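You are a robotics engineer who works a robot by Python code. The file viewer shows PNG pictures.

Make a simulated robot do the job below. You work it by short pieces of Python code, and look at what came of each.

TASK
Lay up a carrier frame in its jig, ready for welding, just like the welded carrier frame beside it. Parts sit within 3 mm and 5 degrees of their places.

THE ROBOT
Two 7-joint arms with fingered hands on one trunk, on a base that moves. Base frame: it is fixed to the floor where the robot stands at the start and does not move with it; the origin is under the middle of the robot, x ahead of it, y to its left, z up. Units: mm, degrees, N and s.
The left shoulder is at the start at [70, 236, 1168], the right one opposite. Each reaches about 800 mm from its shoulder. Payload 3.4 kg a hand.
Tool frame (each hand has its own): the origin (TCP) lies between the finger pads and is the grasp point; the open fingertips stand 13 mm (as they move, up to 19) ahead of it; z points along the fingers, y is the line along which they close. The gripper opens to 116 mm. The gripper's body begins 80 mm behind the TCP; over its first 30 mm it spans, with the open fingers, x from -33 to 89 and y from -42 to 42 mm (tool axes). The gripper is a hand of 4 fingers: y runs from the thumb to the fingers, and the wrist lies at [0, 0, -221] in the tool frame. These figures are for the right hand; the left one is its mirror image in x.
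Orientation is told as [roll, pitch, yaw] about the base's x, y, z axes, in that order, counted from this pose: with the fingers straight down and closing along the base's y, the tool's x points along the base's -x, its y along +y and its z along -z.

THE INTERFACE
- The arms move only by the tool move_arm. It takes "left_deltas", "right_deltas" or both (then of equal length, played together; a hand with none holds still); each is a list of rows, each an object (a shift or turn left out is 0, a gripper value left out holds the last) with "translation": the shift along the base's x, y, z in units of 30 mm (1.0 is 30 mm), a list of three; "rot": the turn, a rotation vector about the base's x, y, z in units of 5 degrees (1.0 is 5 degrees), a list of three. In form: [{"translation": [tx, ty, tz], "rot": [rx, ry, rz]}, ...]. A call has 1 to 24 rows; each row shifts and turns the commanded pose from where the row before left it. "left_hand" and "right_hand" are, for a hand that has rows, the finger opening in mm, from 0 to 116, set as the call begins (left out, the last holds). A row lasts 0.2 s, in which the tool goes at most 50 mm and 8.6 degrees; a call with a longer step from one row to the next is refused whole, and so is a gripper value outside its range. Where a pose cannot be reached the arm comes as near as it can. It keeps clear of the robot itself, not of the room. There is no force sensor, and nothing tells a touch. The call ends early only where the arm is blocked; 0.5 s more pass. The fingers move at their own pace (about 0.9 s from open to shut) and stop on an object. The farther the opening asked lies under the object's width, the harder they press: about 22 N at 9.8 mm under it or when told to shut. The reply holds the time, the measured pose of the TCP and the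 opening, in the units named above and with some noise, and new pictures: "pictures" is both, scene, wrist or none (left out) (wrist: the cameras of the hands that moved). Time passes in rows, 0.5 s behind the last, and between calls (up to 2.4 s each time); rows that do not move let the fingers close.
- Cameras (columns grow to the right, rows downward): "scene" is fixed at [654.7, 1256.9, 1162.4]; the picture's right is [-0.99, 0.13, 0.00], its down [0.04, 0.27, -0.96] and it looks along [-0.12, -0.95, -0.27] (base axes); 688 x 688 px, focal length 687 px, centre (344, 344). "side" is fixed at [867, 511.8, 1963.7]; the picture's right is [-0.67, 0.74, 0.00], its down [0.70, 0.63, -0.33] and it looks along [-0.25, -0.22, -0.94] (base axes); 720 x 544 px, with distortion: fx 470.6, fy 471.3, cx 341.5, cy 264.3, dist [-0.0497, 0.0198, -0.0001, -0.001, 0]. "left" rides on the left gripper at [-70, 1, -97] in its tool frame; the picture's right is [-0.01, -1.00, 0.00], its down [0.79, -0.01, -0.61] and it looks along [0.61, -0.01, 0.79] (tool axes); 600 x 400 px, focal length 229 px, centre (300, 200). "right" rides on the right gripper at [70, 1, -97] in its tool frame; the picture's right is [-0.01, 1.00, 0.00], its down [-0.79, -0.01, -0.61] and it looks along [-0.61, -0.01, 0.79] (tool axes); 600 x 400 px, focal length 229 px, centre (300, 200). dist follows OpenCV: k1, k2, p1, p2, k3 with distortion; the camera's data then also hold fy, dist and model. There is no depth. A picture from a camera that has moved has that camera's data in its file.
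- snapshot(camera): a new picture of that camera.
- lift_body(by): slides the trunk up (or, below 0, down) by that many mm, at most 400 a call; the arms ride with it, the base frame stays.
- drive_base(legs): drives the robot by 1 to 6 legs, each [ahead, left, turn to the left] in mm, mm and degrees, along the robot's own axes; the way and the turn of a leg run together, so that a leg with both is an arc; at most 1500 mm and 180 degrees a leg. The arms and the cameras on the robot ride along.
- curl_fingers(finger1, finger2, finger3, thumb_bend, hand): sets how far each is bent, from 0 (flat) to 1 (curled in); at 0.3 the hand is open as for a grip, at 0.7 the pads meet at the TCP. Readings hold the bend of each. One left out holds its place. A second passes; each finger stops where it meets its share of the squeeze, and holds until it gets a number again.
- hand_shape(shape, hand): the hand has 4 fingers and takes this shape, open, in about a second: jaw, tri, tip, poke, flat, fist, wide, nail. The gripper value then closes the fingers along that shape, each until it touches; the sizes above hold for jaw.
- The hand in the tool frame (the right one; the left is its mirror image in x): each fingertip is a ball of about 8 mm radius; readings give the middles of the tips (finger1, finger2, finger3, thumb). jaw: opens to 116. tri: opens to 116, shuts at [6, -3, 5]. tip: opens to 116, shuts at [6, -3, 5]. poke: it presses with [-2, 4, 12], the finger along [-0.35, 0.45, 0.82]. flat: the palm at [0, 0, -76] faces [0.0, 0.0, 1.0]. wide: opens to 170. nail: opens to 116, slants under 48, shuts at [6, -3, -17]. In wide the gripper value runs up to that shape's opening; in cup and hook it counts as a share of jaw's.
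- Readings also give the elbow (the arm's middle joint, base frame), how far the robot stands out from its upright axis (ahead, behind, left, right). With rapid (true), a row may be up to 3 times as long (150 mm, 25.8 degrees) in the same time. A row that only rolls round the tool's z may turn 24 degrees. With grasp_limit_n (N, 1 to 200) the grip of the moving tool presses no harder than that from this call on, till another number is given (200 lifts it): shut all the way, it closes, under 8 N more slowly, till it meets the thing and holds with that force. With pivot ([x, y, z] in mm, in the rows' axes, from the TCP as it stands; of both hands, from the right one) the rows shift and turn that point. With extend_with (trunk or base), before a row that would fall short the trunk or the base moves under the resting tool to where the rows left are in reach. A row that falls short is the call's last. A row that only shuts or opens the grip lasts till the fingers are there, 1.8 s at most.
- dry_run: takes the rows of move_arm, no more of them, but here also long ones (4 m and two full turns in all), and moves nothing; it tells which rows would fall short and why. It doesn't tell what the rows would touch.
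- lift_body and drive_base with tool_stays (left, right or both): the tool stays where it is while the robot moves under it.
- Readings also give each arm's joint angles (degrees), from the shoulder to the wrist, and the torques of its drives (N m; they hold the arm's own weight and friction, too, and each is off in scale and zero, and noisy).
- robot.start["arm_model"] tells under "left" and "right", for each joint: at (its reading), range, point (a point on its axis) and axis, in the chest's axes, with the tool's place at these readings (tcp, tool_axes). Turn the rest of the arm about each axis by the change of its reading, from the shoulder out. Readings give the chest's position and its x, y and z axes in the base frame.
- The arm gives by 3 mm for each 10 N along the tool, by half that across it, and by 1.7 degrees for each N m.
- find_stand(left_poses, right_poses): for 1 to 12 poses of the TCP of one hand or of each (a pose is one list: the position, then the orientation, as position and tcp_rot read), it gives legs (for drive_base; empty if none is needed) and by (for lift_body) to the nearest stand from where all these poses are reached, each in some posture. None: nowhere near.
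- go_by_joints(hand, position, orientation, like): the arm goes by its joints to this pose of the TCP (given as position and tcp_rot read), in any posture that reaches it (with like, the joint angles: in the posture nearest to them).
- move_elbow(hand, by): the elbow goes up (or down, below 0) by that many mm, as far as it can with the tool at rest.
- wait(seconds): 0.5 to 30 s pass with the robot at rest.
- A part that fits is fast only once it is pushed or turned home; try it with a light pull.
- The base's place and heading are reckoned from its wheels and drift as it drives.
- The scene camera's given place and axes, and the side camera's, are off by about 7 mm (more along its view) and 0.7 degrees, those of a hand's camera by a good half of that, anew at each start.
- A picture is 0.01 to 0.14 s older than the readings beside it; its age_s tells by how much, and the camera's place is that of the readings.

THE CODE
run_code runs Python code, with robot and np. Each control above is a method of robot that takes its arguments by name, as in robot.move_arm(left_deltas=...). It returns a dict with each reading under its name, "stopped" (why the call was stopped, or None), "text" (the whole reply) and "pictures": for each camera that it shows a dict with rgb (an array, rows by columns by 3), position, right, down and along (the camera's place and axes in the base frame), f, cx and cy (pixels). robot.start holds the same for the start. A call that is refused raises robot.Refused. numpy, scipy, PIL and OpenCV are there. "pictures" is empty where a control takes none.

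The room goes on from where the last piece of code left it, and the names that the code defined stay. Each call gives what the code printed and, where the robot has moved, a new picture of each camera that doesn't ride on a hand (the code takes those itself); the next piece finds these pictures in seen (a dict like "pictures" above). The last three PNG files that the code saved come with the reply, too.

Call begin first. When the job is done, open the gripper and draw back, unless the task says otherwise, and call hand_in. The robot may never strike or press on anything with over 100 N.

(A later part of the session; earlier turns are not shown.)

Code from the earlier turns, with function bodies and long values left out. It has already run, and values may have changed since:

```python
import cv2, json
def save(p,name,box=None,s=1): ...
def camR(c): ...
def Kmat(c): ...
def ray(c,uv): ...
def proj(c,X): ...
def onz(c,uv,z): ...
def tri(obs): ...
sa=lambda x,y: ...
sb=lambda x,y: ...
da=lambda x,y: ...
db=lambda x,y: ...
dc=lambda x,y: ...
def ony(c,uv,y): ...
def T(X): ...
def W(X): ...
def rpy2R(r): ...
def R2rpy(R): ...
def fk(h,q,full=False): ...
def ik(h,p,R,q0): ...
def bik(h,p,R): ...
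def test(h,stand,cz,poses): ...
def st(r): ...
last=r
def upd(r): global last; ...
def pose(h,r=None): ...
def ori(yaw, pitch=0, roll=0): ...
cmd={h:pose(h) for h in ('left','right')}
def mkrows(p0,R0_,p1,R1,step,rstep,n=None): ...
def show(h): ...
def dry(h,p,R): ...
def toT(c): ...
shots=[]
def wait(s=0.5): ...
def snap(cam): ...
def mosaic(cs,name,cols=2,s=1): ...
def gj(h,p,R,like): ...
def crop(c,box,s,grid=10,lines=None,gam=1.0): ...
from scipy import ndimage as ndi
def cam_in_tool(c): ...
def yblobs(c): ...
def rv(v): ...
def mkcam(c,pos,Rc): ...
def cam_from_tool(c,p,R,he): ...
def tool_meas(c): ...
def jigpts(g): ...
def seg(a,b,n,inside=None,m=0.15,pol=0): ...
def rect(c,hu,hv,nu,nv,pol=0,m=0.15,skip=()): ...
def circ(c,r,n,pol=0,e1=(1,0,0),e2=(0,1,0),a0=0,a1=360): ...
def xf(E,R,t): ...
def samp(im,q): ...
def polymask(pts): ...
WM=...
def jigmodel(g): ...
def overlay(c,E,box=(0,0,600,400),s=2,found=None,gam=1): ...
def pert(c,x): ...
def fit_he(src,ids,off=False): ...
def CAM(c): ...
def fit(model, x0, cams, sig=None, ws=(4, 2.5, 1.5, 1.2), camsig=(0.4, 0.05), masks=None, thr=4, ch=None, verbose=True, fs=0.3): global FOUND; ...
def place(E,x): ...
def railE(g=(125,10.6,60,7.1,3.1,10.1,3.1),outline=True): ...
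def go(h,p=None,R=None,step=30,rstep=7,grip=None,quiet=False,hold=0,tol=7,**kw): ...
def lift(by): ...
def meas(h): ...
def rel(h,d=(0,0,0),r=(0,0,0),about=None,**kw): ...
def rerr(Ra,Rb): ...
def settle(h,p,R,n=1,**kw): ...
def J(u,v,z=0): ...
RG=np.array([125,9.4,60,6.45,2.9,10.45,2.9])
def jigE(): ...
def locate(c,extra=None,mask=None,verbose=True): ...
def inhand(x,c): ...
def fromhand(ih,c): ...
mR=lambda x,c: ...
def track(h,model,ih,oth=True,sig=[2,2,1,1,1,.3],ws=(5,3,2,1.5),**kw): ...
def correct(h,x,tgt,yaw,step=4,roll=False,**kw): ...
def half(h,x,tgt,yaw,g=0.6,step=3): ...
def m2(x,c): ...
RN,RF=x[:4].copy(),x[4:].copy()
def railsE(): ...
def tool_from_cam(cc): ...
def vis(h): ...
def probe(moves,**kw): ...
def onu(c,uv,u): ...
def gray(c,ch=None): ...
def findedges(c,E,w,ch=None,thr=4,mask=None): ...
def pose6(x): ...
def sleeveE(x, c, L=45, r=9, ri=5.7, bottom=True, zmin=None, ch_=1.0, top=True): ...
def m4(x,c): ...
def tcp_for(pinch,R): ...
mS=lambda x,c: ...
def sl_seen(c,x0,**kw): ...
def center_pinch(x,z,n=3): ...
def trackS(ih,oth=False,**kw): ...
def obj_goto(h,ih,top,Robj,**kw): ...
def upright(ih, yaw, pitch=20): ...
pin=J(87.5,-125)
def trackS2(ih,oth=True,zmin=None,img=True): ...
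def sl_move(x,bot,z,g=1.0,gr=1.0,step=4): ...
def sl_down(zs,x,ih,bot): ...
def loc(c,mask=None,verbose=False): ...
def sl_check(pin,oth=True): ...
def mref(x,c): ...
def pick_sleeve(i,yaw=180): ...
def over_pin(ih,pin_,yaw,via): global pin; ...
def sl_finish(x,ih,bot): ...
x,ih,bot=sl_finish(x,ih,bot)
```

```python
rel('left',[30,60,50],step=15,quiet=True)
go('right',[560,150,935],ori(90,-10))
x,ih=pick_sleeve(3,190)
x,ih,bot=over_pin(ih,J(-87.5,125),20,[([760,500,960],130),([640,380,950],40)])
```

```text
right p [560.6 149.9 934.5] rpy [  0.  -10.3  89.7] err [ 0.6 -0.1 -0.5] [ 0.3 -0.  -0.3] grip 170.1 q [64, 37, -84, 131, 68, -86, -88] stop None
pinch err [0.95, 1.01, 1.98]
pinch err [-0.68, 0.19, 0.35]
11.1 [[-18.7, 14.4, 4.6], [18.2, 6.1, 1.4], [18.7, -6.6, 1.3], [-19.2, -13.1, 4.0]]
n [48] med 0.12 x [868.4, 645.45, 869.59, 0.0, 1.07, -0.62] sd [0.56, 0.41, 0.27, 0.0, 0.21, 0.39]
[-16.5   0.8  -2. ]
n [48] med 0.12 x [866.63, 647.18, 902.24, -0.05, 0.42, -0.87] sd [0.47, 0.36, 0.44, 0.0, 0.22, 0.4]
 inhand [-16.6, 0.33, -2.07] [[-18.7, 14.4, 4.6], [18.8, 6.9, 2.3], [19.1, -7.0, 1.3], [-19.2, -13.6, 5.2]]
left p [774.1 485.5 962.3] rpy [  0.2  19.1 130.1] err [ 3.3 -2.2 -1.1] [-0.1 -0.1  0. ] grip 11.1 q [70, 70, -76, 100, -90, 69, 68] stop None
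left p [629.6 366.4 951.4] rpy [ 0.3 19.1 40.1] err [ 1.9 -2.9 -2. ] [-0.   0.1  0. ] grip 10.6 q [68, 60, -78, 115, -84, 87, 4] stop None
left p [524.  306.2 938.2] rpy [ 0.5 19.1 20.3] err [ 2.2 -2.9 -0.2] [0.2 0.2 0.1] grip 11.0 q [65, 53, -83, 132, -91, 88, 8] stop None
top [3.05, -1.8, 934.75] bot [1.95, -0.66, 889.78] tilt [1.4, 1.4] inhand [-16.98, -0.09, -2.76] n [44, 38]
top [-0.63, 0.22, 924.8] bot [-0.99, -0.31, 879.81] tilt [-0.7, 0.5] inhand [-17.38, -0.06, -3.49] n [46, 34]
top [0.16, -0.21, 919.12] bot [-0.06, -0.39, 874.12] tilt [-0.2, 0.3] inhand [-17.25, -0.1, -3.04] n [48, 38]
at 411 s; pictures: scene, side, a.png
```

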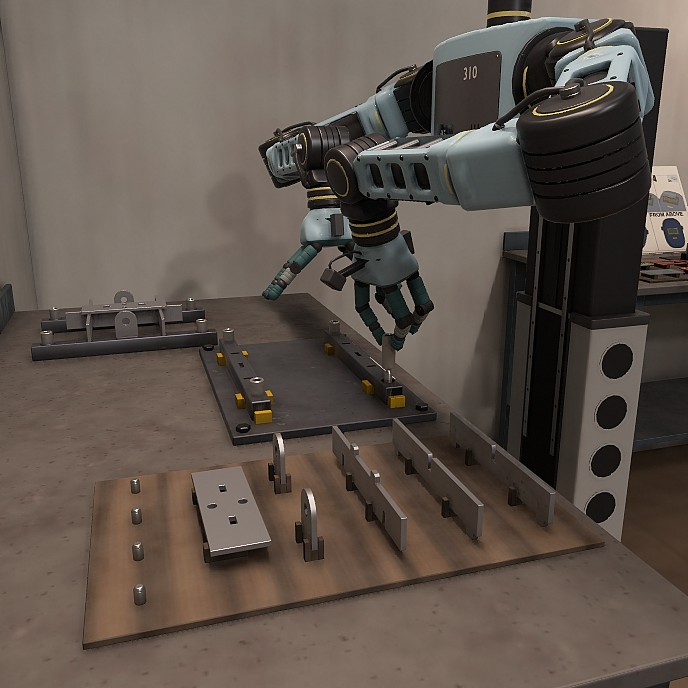

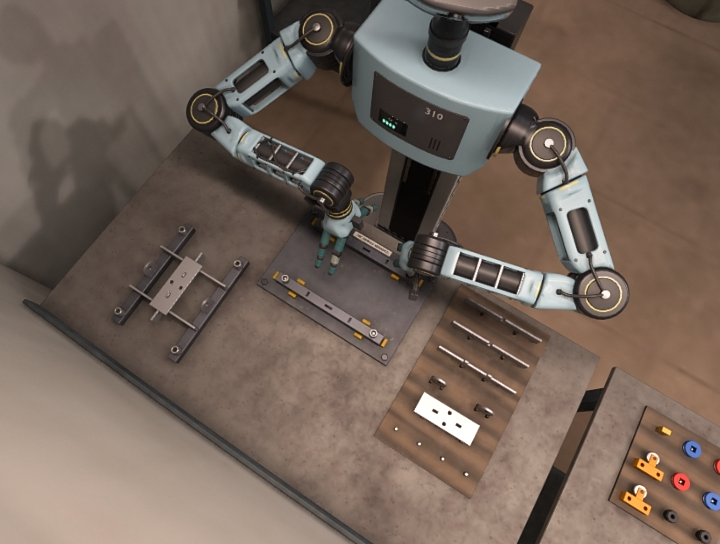

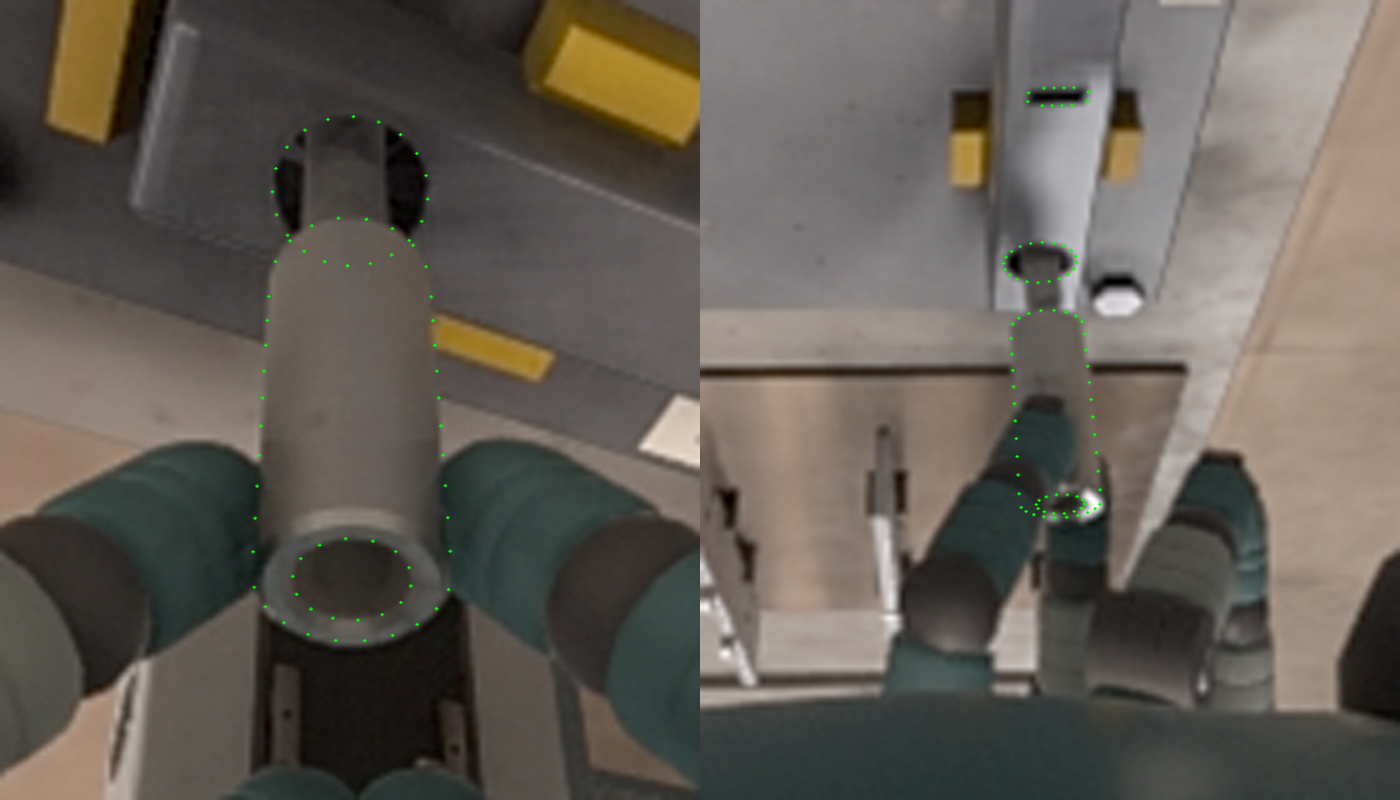

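```python
x,ih,bot=sl_finish(x,ih,bot)
if bot[2]<834.5:
    rel('left',[60,30,50],step=15,quiet=True)
    go('right',[623,60,950],ori(90,5)); wait()
    c1=locate(snap('right'))
    go('right',[623,-60,960],ori(90,-10))
    upd(robot.hand_shape(shape='wide',hand='left'))
    go('left',[623,250,945],ori(90,0)); wait()
    c2=locate(snap('left'))
    def railE(g=RG,holes=False):
        hv,hr,sv,su_,sw,cl,cw=g;o=[rect([0,0,0],cw,cl,2,5,-1,0.25)]
        for s in(-1,1): o+=[rect([0,s*sv,0],su_,sw,4,2,-1,0.25)]
        return np.vstack(o)
    x,cc=fit(m2,np.r_[RN,RF],[c1,c2],sig=[1,1,.2,.3]*2,camsig=(.1,.02)); print(RN,RF)
    save(overlay(cc[1],m2(x,0)),'b.png')
```

```text
top [0.35, 1.4, 911.63] bot [0.11, 0.7, 866.64] tilt [-0.9, 0.3] inhand [-17.41, 0.18, -3.49] n [45, 34]
   tq [8.58, 1.69, 5.26, 2.72, 0.21, 0.01, -0.06]
top [0.75, 0.7, 904.37] bot [0.45, -0.01, 859.37] tilt [-0.9, 0.4] inhand [-17.4, 0.19, -3.46] n [50, 34]
   tq [8.16, 1.4, 5.35, 3.18, 0.18, -0.01, -0.05]
top [0.07, 0.36, 896.53] bot [-0.46, -0.58, 851.54] tilt [-1.2, 0.7] inhand [-17.24, 0.12, -3.18] n [40, 31]
   tq [8.14, 1.15, 5.26, 3.1, 0.17, -0.02, -0.05]
top [1.04, 0.55, 888.32] bot [0.43, -0.29, 843.33] tilt [-1.1, 0.8] inhand [-17.33, 0.16, -3.13] n [37, 27]
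   tq [8.03, 1.57, 5.38, 3.36, 0.17, 0.0, -0.03]
top [0.2, 0.92, 881.48] bot [-4.47, -1.43, 836.79] tilt [-3.0, 6.0] inhand [-17.42, 0.38, -2.66] n [39, 23]
   tq [8.17, 1.51, 5.28, 3.37, 0.15, 0.0, -0.05]
CHECK
at 418 s; pictures: scene, side, a.png
```

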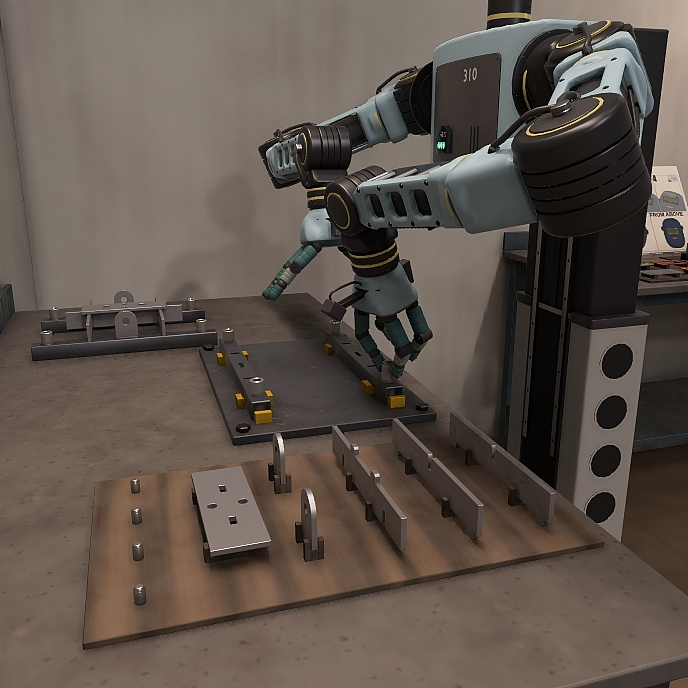

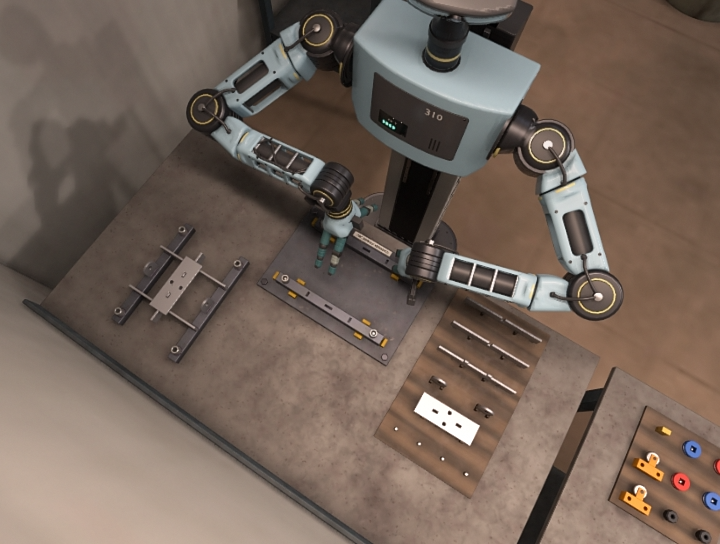

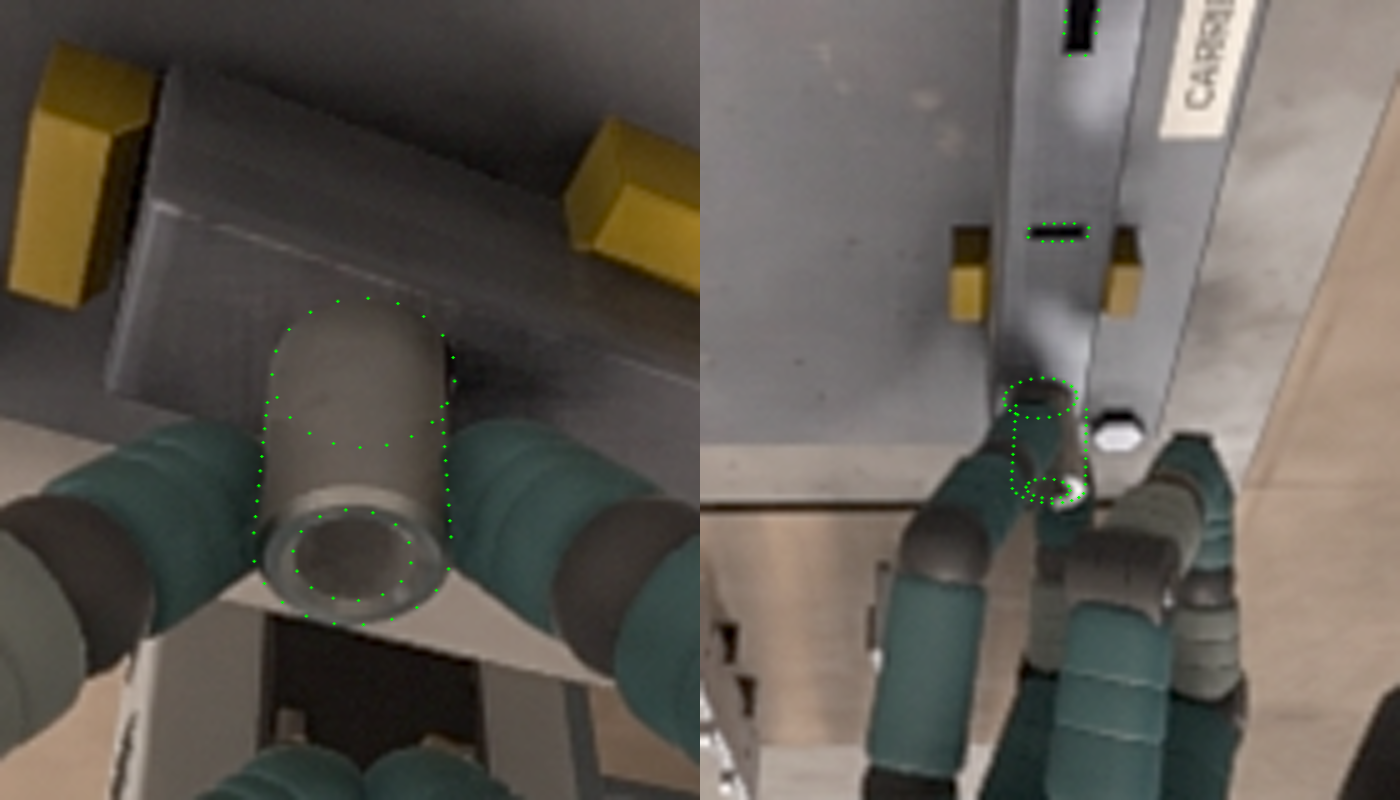

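```python
rel('left',[0,0,-4.5],step=2.5); print(last['left_joint torques'])
go('left',grip=22,hold=2,quiet=True); go('left',grip=34,hold=2,quiet=True)
rel('left',[0,0,35],step=8); sl_check(pin)
rel('left',[60,30,50],step=15,quiet=True)
go('right',[623,100,950],ori(90,5)); wait()
c1=locate(snap('right'))
go('right',[623,-60,960],ori(90,-10))
upd(robot.hand_shape(shape='wide',hand='left'))
go('left',[623,250,945],ori(90,0)); wait()
c2=locate(snap('left'))
def railE(g=RG):
    hv,hr,sv,su_,sw,cl,cw=g;o=[rect([0,0,0],cw,cl,2,5,-1,0.25)]
    for s in(-1,1): o+=[rect([0,s*sv,0],su_,sw,4,2,-1,0.25)]
    return np.vstack(o)
x,cc=fit(m2,np.r_[RN,RF],[c1,c2],sig=[1,1,.2,.3]*2,camsig=(.1,.02)); print(RN,RF)
save(overlay(cc[1],m2(x,0)),'b.png')
```

```text
left p [520.4 309.5 880.1] rpy [-1.2 18.1 19.8] err [ 1.2 -1.3 -0.8] [-0.   0.4  0.2] grip 11.1 q [61, 54, -90, 129, -100, 80, 4] stop None
[8.24, 2.04, 5.25, 3.07, 0.14, 0.02, -0.07]
left p [521.2 309.5 917.4] rpy [-1.3 18.1 19.7] err [ 2.  -1.3  1.5] [-0.1  0.4  0.1] grip 33.2 q [64, 55, -86, 133, -95, 84, 6] stop None
n [38, 38] med 0.26 x [537.22, 314.81, 876.01, 0.0, -0.13, 0.01] sd [0.22, 0.2, 0.31, 0.0, 0.43, 0.48]
sleeve top [0.15, -0.2, 876.01]
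right p [625.3  98.2 950.7] rpy [ 0.4  4.8 90. ] err [ 2.3 -1.8  0.7] [ 0.2  0.4 -0. ] grip 170.1 q [72, 34, -84, 119, 75, -98, -96] stop None
locate n 91 shift [0.29, 1.09, 0.11]
right p [624.5 -59.8 960.9] rpy [ -0.1 -10.3  89.9] err [1.5 0.2 0.9] [ 0.3 -0.1 -0.1] grip 170.1 q [65, 78, -74, 129, 87, -79, -130] stop None
left p [623.5 248.5 944.8] rpy [ 0.2 -0.2 89.9] err [ 0.5 -1.5 -0.2] [ 0.2  0.2 -0.1] grip 167.0 q [72, 34, -85, 119, -105, 93, 84] stop None
locate n 78 shift [0.38, -0.11, 0.42]
n [76, 76] med 0.14 x [536.22, 189.4, 855.81, -0.6, 711.24, 187.53, 855.84, -0.59] sd [0.16, 0.15, 0.15, 0.13, 0.16, 0.15, 0.15, 0.13]
[536.2 189.6 855.9  -0.6] [711.2 187.7 856.   -0.6]
at 434 s; pictures: scene, side, a.png, b.png
```

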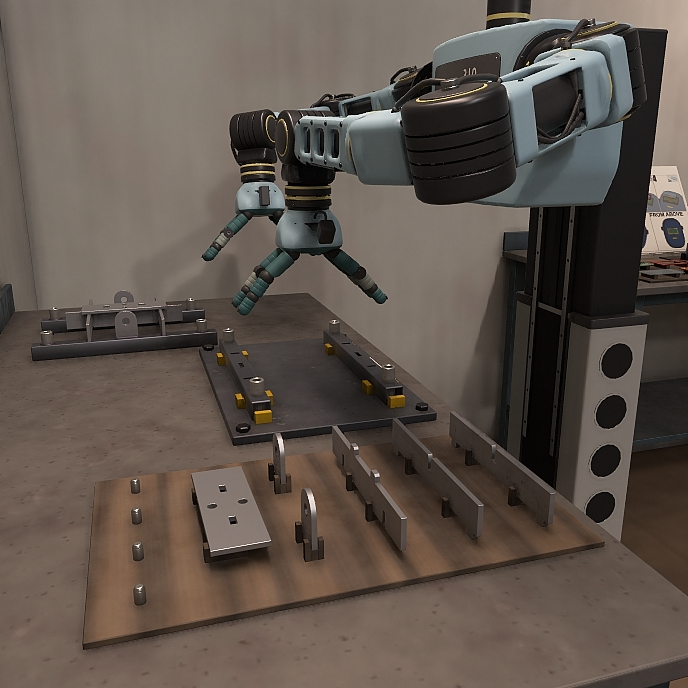

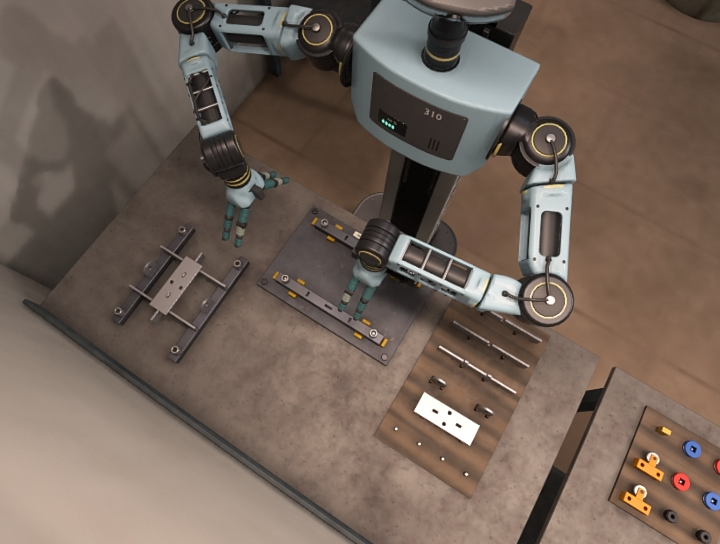

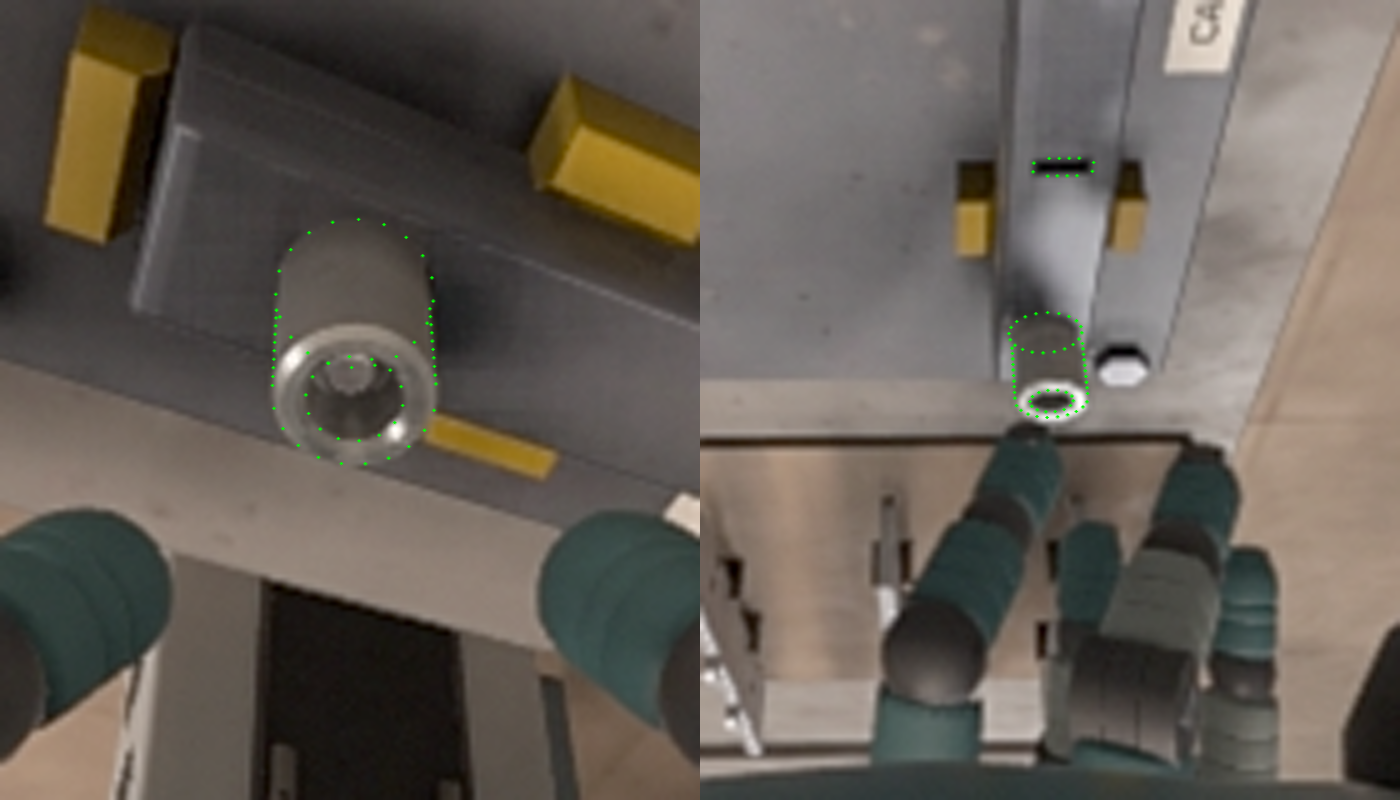

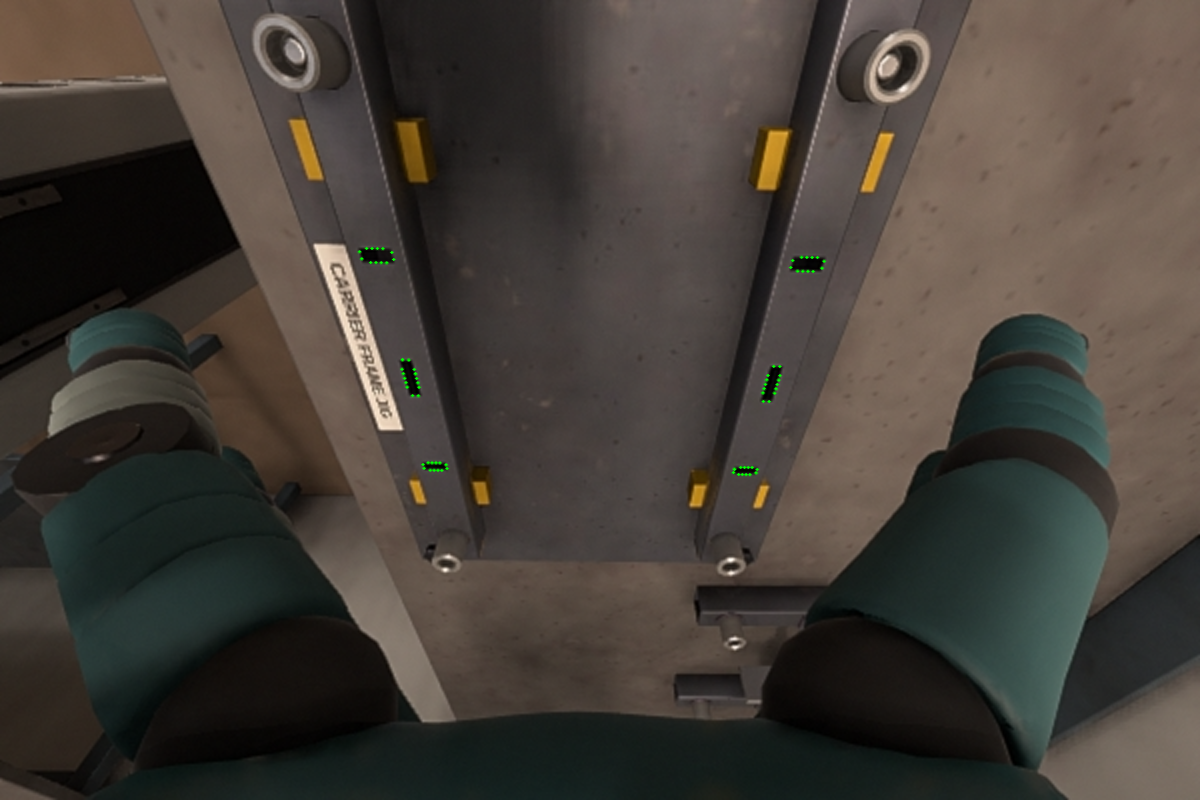

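```python
RN,RF=x[:4].copy(),x[4:].copy()
def prism(prof,t,o,dens=6.,cnt=None,skip=()):
    # prof: CCW polygon in (y,z); extruded along x by +-t/2; o: camera in the part's frame. cnt: reference profile that fixes counts/visibility
    prof=np.array(prof,float); ref=prof if cnt is None else np.array(cnt,float); n=len(prof); E=[]
    vis=[]
    for i in range(n):
        a,b=ref[i],ref[(i+1)%n]; d=b-a; nr=np.array([d[1],-d[0]])/np.linalg.norm(d)
        vis.append(nr@(o[1:]-(a+b)/2)>0)
    for i in range(n):
        if i in skip: continue
        a,b=prof[i],prof[(i+1)%n]; d=ref[(i+1)%n]-ref[i]; L=np.linalg.norm(d)
        if L>3.5:
            k=int(np.clip(round(L/dens),2,16)); m=min(0.3,1.8/L)
            for s in(-1,1):
                face=s*o[0]>t/2
                if face or vis[i]: E.append(seg([s*t/2,*a],[s*t/2,*b],k,[-s,0,0],m))
        dp=ref[i]-ref[i-1]; convex=dp[0]*d[1]-dp[1]*d[0]>0.5*np.linalg.norm(dp)*L
        if convex and (vis[i] or vis[i-1]) and (i-1)%n not in skip: E.append(seg([-t/2,*a],[t/2,*a],2,[0,1,0],0.33))
    return np.vstack(E)
def crossP(L=100,H=30,tb=8,tc=87.5,tw=6,nw=3,nd=15,c=1.5):
    return [(-L,0),(-L,-H),(-tc-tw,-H),(-tc-tw,-H-tb+c),(-tc-tw+c,-H-tb),(-tc+tw-c,-H-tb),(-tc+tw,-H-tb+c),(-tc+tw,-H),
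            (tc-tw,-H),(tc-tw,-H-tb+c),(tc-tw+c,-H-tb),(tc+tw-c,-H-tb),(tc+tw,-H-tb+c),(tc+tw,-H),(L,-H),(L,0),(nw+c,0),(nw,-c),(nw,-nd),(-nw,-nd),(-nw,-c),(-nw-c,0)]
def spineP(L=100,H=30,tb=7,tc=30,tw=6,nw=3,nd=15,nc=60,c=1.5):
    p=[(-L,0),(-L,-H)]
    for s in(-1,1): p+=[(s*nc-nw-c,-H),(s*nc-nw,-H+c),(s*nc-nw,-H+nd),(s*nc+nw,-H+nd),(s*nc+nw,-H+c),(s*nc+nw+c,-H)]
    p+=[(L,-H),(L,0)]
    for s in(1,-1): p+=[(s*tc+tw,0),(s*tc+tw,tb-c),(s*tc+tw-c,tb),(s*tc-tw+c,tb),(s*tc-tw,tb-c),(s*tc-tw,0)]
    return p
def camloc(x,c): R,t=pose6(x); return R.T@(c['position']-t)
def pmodel(prof,x0,t=5,**kw):
    cache={}
    def m(x,c):
        if c['id'] not in cache: cache[c['id']]=prism(prof,t,camloc(x0,c),**kw)
        return place(cache[c['id']],x)
    return m
cams=[CAM(i) for i in (31,32,35,36)]
X2=[586.4,560,863,-0.3,0,0]
def mc(x,c): return place(prism(crossP(*x[6:12]),x[12],camloc(X2,shots[c['id']]),cnt=crossP()),x)
x,cc=fit(mc,X2+[100,30,8,87.5,6,3,5],cams,sig=[3,3,3,1,.3,1,1,2,2,1,1,1,.5],ch='mix',ws=(3,2,1.5,1.2)); C2=x[:6].copy()
a=overlay(cc[3],mc(x,cc[3]),(155,135,410,190),6,gam=.7)
XS=[656.5,559,863.5,-0.5,0,0]
def ms(x,c): return place(prism(spineP(*x[6:14]),x[14],camloc(XS,shots[c['id']]),cnt=spineP()),x)
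x,cc=fit(ms,XS+[100,30,7,30,6,3,15,60,5],[CAM(i) for i in (31,32,33,34,35,36)],sig=[3,3,3,1,.3,1,1,2,2,1,1,1,2,1,.5],ch='mix',ws=(3,2,1.5,1.2)); SP=x[:6].copy(); print(np.round(x,1))
b=overlay(cc[4],ms(x,cc[4]),(155,135,410,190),6,gam=.7); b2=overlay(cc[3],ms(x,cc[3]),(195,215,385,265),8,gam=.7)
mosaic([a,b,b2],'a.png',cols=1)
```

```text
n [102, 126, 118, 115] med 0.14 x [586.41, 559.37, 863.72, -0.6, -0.08, 0.33, 100.44, 29.96, 8.21, 87.83, 6.04, 3.07, 5.09] sd [0.32, 0.28, 0.43, 0.06, 0.09, 0.25, 0.23, 0.24, 0.38, 0.23, 0.13, 0.14, 0.07]
n [140, 141, 147, 132, 141, 127] med 0.15 x [656.64, 558.86, 864.39, -0.61, -0.04, 0.1, 100.11, 29.81, 8.03, 30.09, 5.93, 3.29, 15.15, 60.14, 4.96] sd [0.22, 0.22, 0.32, 0.04, 0.06, 0.12, 0.17, 0.15, 0.12, 0.08, 0.06, 0.11, 0.28, 0.14, 0.05]
[656.6 558.9 864.4  -0.6  -0.    0.1 100.1  29.8   8.   30.1   5.9   3.3  15.2  60.1   5. ]
at 434 s; pictures: a.png
```

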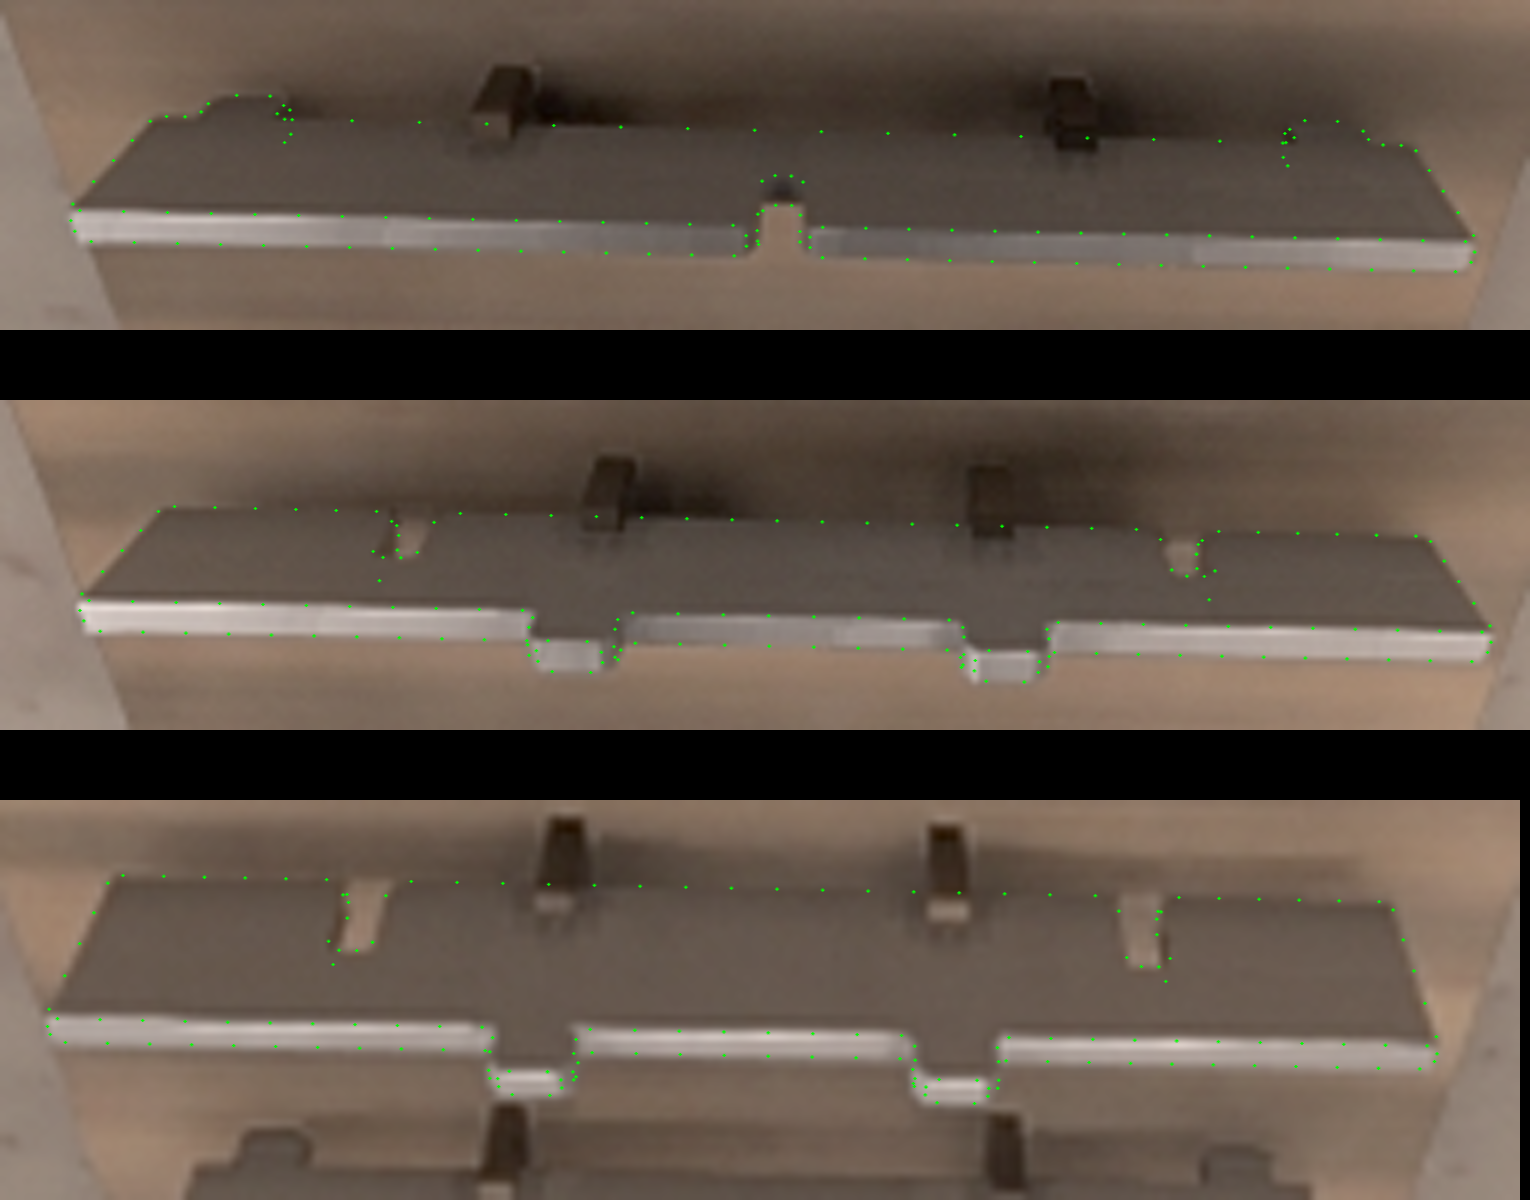

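```python
CP=crossP(); SPP=spineP(tb=8,nw=3.1)
def fingermask(c):
    im=c['rgb'].astype(int); m=(im[...,1]>im[...,0]+6)&(im[...,2]>im[...,0]+3)&(im[...,1]>=im[...,2]-6)
    return ndi.binary_dilation(ndi.binary_opening(m),iterations=2)
def plate_fit(prof,x0,cams,sig=[2,2,1,1,.5,2],ws=(4,3,2,1.5),camsig=(.4,.05),verbose=True,**kw):
    m=pmodel(prof,x0,**kw)
    masks=[fingermask(c)|(WM[c['cam']] if c['all'][c['cam']+'_shape']=='wide' else False) for c in cams]
    x,cc=fit(m,x0,cams,sig=sig,ch='mix',ws=ws,camsig=camsig,masks=masks,verbose=verbose); return x,cc,m
cmd['left']=(cmd['left'][0]+[1.0,-1.5,0],cmd['left'][1])
go('left',[650,450,960],ori(89.4))
upd(robot.hand_shape(shape='jaw',hand='left'))
go('left',[C2[0],C2[1],900],ori(89.4),grip=26); wait(1)
c=snap('left'); x,cc,m=plate_fit(CP,[C2[0],C2[1],864.1,-0.6,0,0],[CAM(c)],sig=[2,1,.2,.5,0,0]); print(tool_meas(c)[0])
save(overlay(cc[0],m(x,cc[0])),'a.png')
```

```text
left p [648.4 450.5 959.3] rpy [ 0.2  0.4 89.2] err [-1.6  0.5 -0.7] [-0.4  0.2 -0.2] grip 167.0 q [71, 72, -79, 124, -98, 87, 50] stop None
left p [586.4 558.6 898.2] rpy [ 0.2  0.4 89.2] err [-0.  -0.8 -1.8] [-0.4  0.2 -0.2] grip 26.5 q [60, 95, -84, 126, -102, 70, 33] stop None
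n [76] med 0.19 x [586.57, 559.15, 864.1, -0.66, 0.0, 0.0] sd [0.41, 0.47, 0.2, 0.08, 0.0, 0.0]
[586.5 558.2 897.4]
at 441 s; pictures: scene, side, a.png
```

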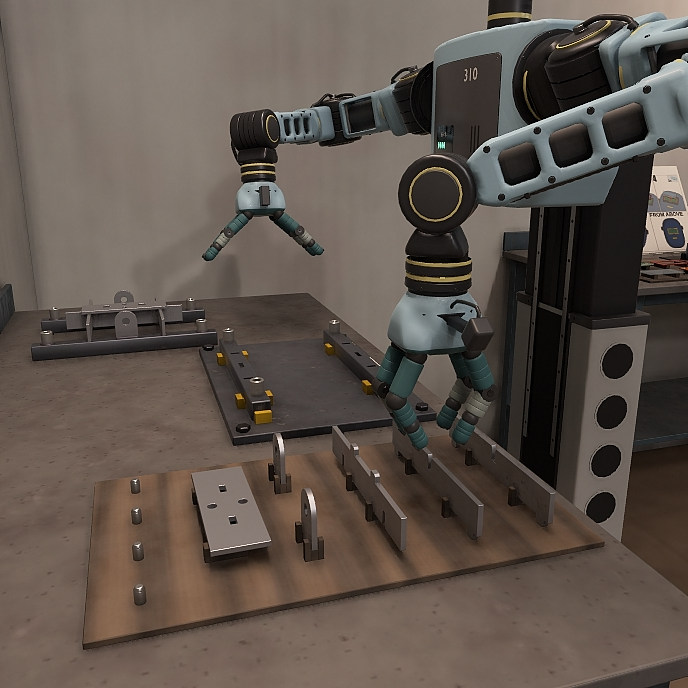

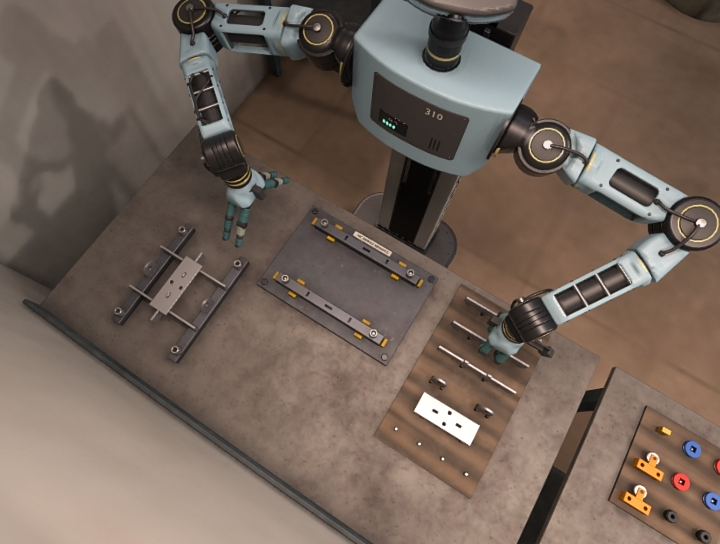

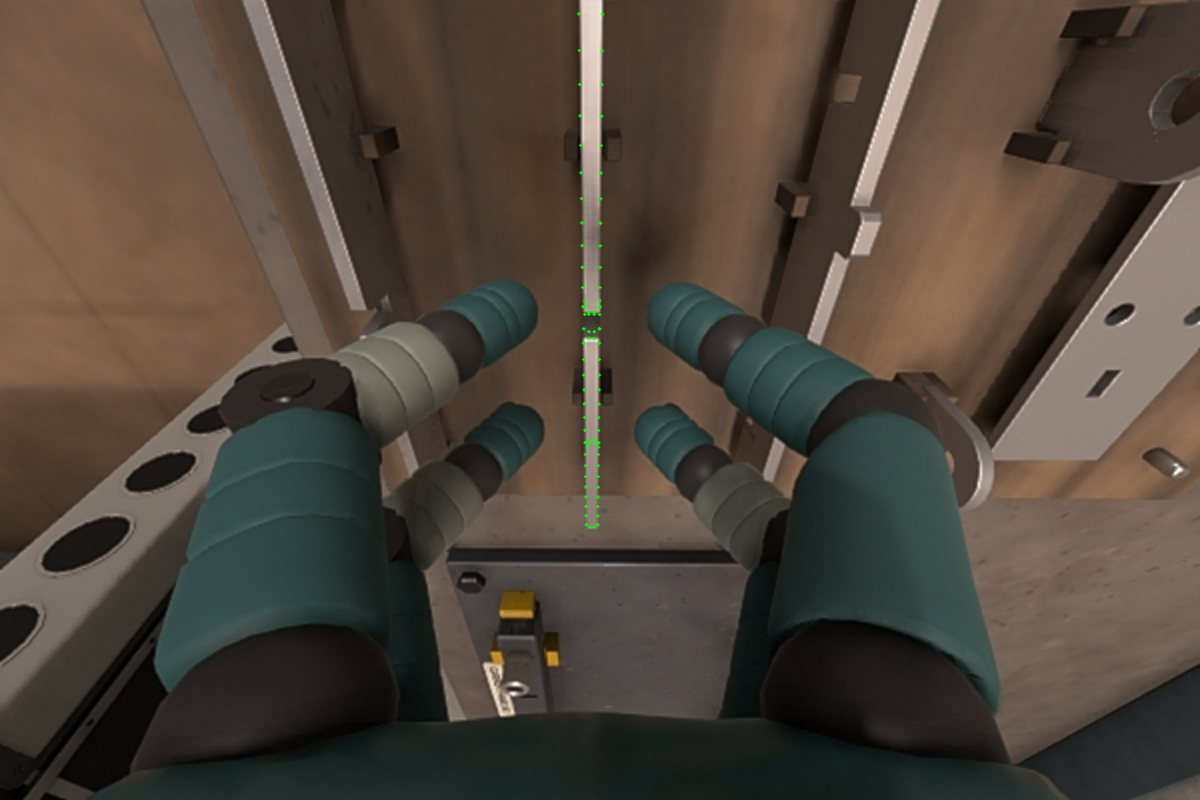

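```python
from matplotlib.path import Path as MPath
```

```text
Traceback (most recent call last):
  File "code62", line 2, in <module>
    from matplotlib.path import Path as MPath
ModuleNotFoundError: No module named 'matplotlib'
at 441 s; pictures: none, as the robot has not moved
```

```python
def selfvis(E,prof,t,o):
    s=10; ras=np.zeros((140*s,260*s),np.uint8); cv2.fillPoly(ras,[np.round((np.array(prof)+[130,70])*s).astype(np.int32)],1)
    ras=cv2.erode(ras,np.ones((7,7),np.uint8))
    d=o-E[:,:3]; d/=np.linalg.norm(d,axis=1)[:,None]
    Q=E[:,None,:3]+d[:,None]*np.arange(0.5,120,0.5)[None,:,None]
    iy=np.clip(((Q[...,1]+130)*s).astype(int),0,260*s-1); iz=np.clip(((Q[...,2]+70)*s).astype(int),0,140*s-1)
    hit=(ras[iz,iy]>0)&(np.abs(Q[...,0])<t/2+0.15)
    return ~hit.any(1)
def pmodel(prof,x0,t=5,keep=None,extra=None,**kw):
    cache={}
    def m(x,c):
        if c['id'] not in cache:
            o=camloc(x0,c); E=prism(prof,t,o,**kw); E=E[selfvis(E,prof,t,o)]
            if extra is not None: E=np.vstack([E,extra(o)])
            if keep is not None: E=E[keep(place(E,x0),c)]
            cache[c['id']]=E
        return place(cache[c['id']],x)
    return m
def grip_plate(prof,x,ztcp,sig=[2,1,.2,.5,0,0]):
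    c=snap('left'); p,R=tool_meas(c)
    rel('left',[x[0]-p[0],x[1]-p[1],ztcp+12-p[2]],rerr(ori(90+x[3]),R),step=8,quiet=True)
    for k in range(4):
        c=snap('left'); x,cc,m=plate_fit(prof,x,[CAM(c)],sig=sig,verbose=False); p,R=tool_meas(c); d=np.r_[x[:2],ztcp]-p; print('err',np.round(-d,2).tolist(),np.round(rerr(R,ori(90+x[3])),2).tolist())
        if abs(d[0])<0.7 and abs(d[1])<1.5 and abs(d[2])<1.2: break
        rel('left',d*[.8,.8,1 if k==0 else .7],step=5,quiet=True)
    go('left',grip=16,hold=4,quiet=True,grasp_limit_n=25)
    go('left',grip=0,hold=5,quiet=True); print(last['left_grip_width'],last['left_fingertips'])
    c=snap('left'); x,cc,m=plate_fit(prof,x,[CAM(c)],sig=[2,1,.5,.5,.5,0]); ih=inhand(x,c); print('inhand',ih[0])
    return x,ih,cc,m
x,ih,cc,m=grip_plate(CP,x,858.5)
a=overlay(cc[0],m(x,cc[0]),(200,0,400,340),3)
rel('left',[0,0,10],step=3,quiet=True); rel('left',[0,0,30],step=6)
c=snap('left'); x,cc,m=plate_fit(CP,fromhand(ih,c),[CAM(c)],sig=[2,1,1,.5,1,0]); ih=inhand(x,c); print(ih[0],last['left_grip_width'])
mosaic([a,overlay(cc[0],m(x,cc[0]),(200,0,400,340),3)],'a.png')
```

```text
err [0.73, 0.1, 12.56] [0.2, 0.09, -0.17]
err [0.25, 0.04, 0.22] [0.14, 0.08, -0.13]
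3.0 [[-18.9, 7.2, 4.0], [19.2, 6.6, 3.9], [19.2, -7.6, 4.4], [-18.0, -7.1, 2.8]]
n [54] med 0.19 x [586.88, 559.55, 863.78, -0.69, -0.29, 0.0] sd [0.41, 0.53, 0.45, 0.09, 0.24, 0.0]
inhand [-0.2 -0.3 -6.9]
left p [585.7 559.3 899.3] rpy [ 0.1 -0.2 89.3] err [-0.2 -0.9 -1.2] [-0.1  0.3 -0.3] grip 3.0 q [59, 95, -83, 127, -103, 70, 34] stop None
n [55] med 0.24 x [586.28, 558.13, 905.87, -0.86, -0.39, 0.02] sd [0.41, 0.65, 0.77, 0.08, 0.31, 0.0]
[ 0.1 -0.4 -6.2] 3.0
at 449 s; pictures: scene, side, a.png
```

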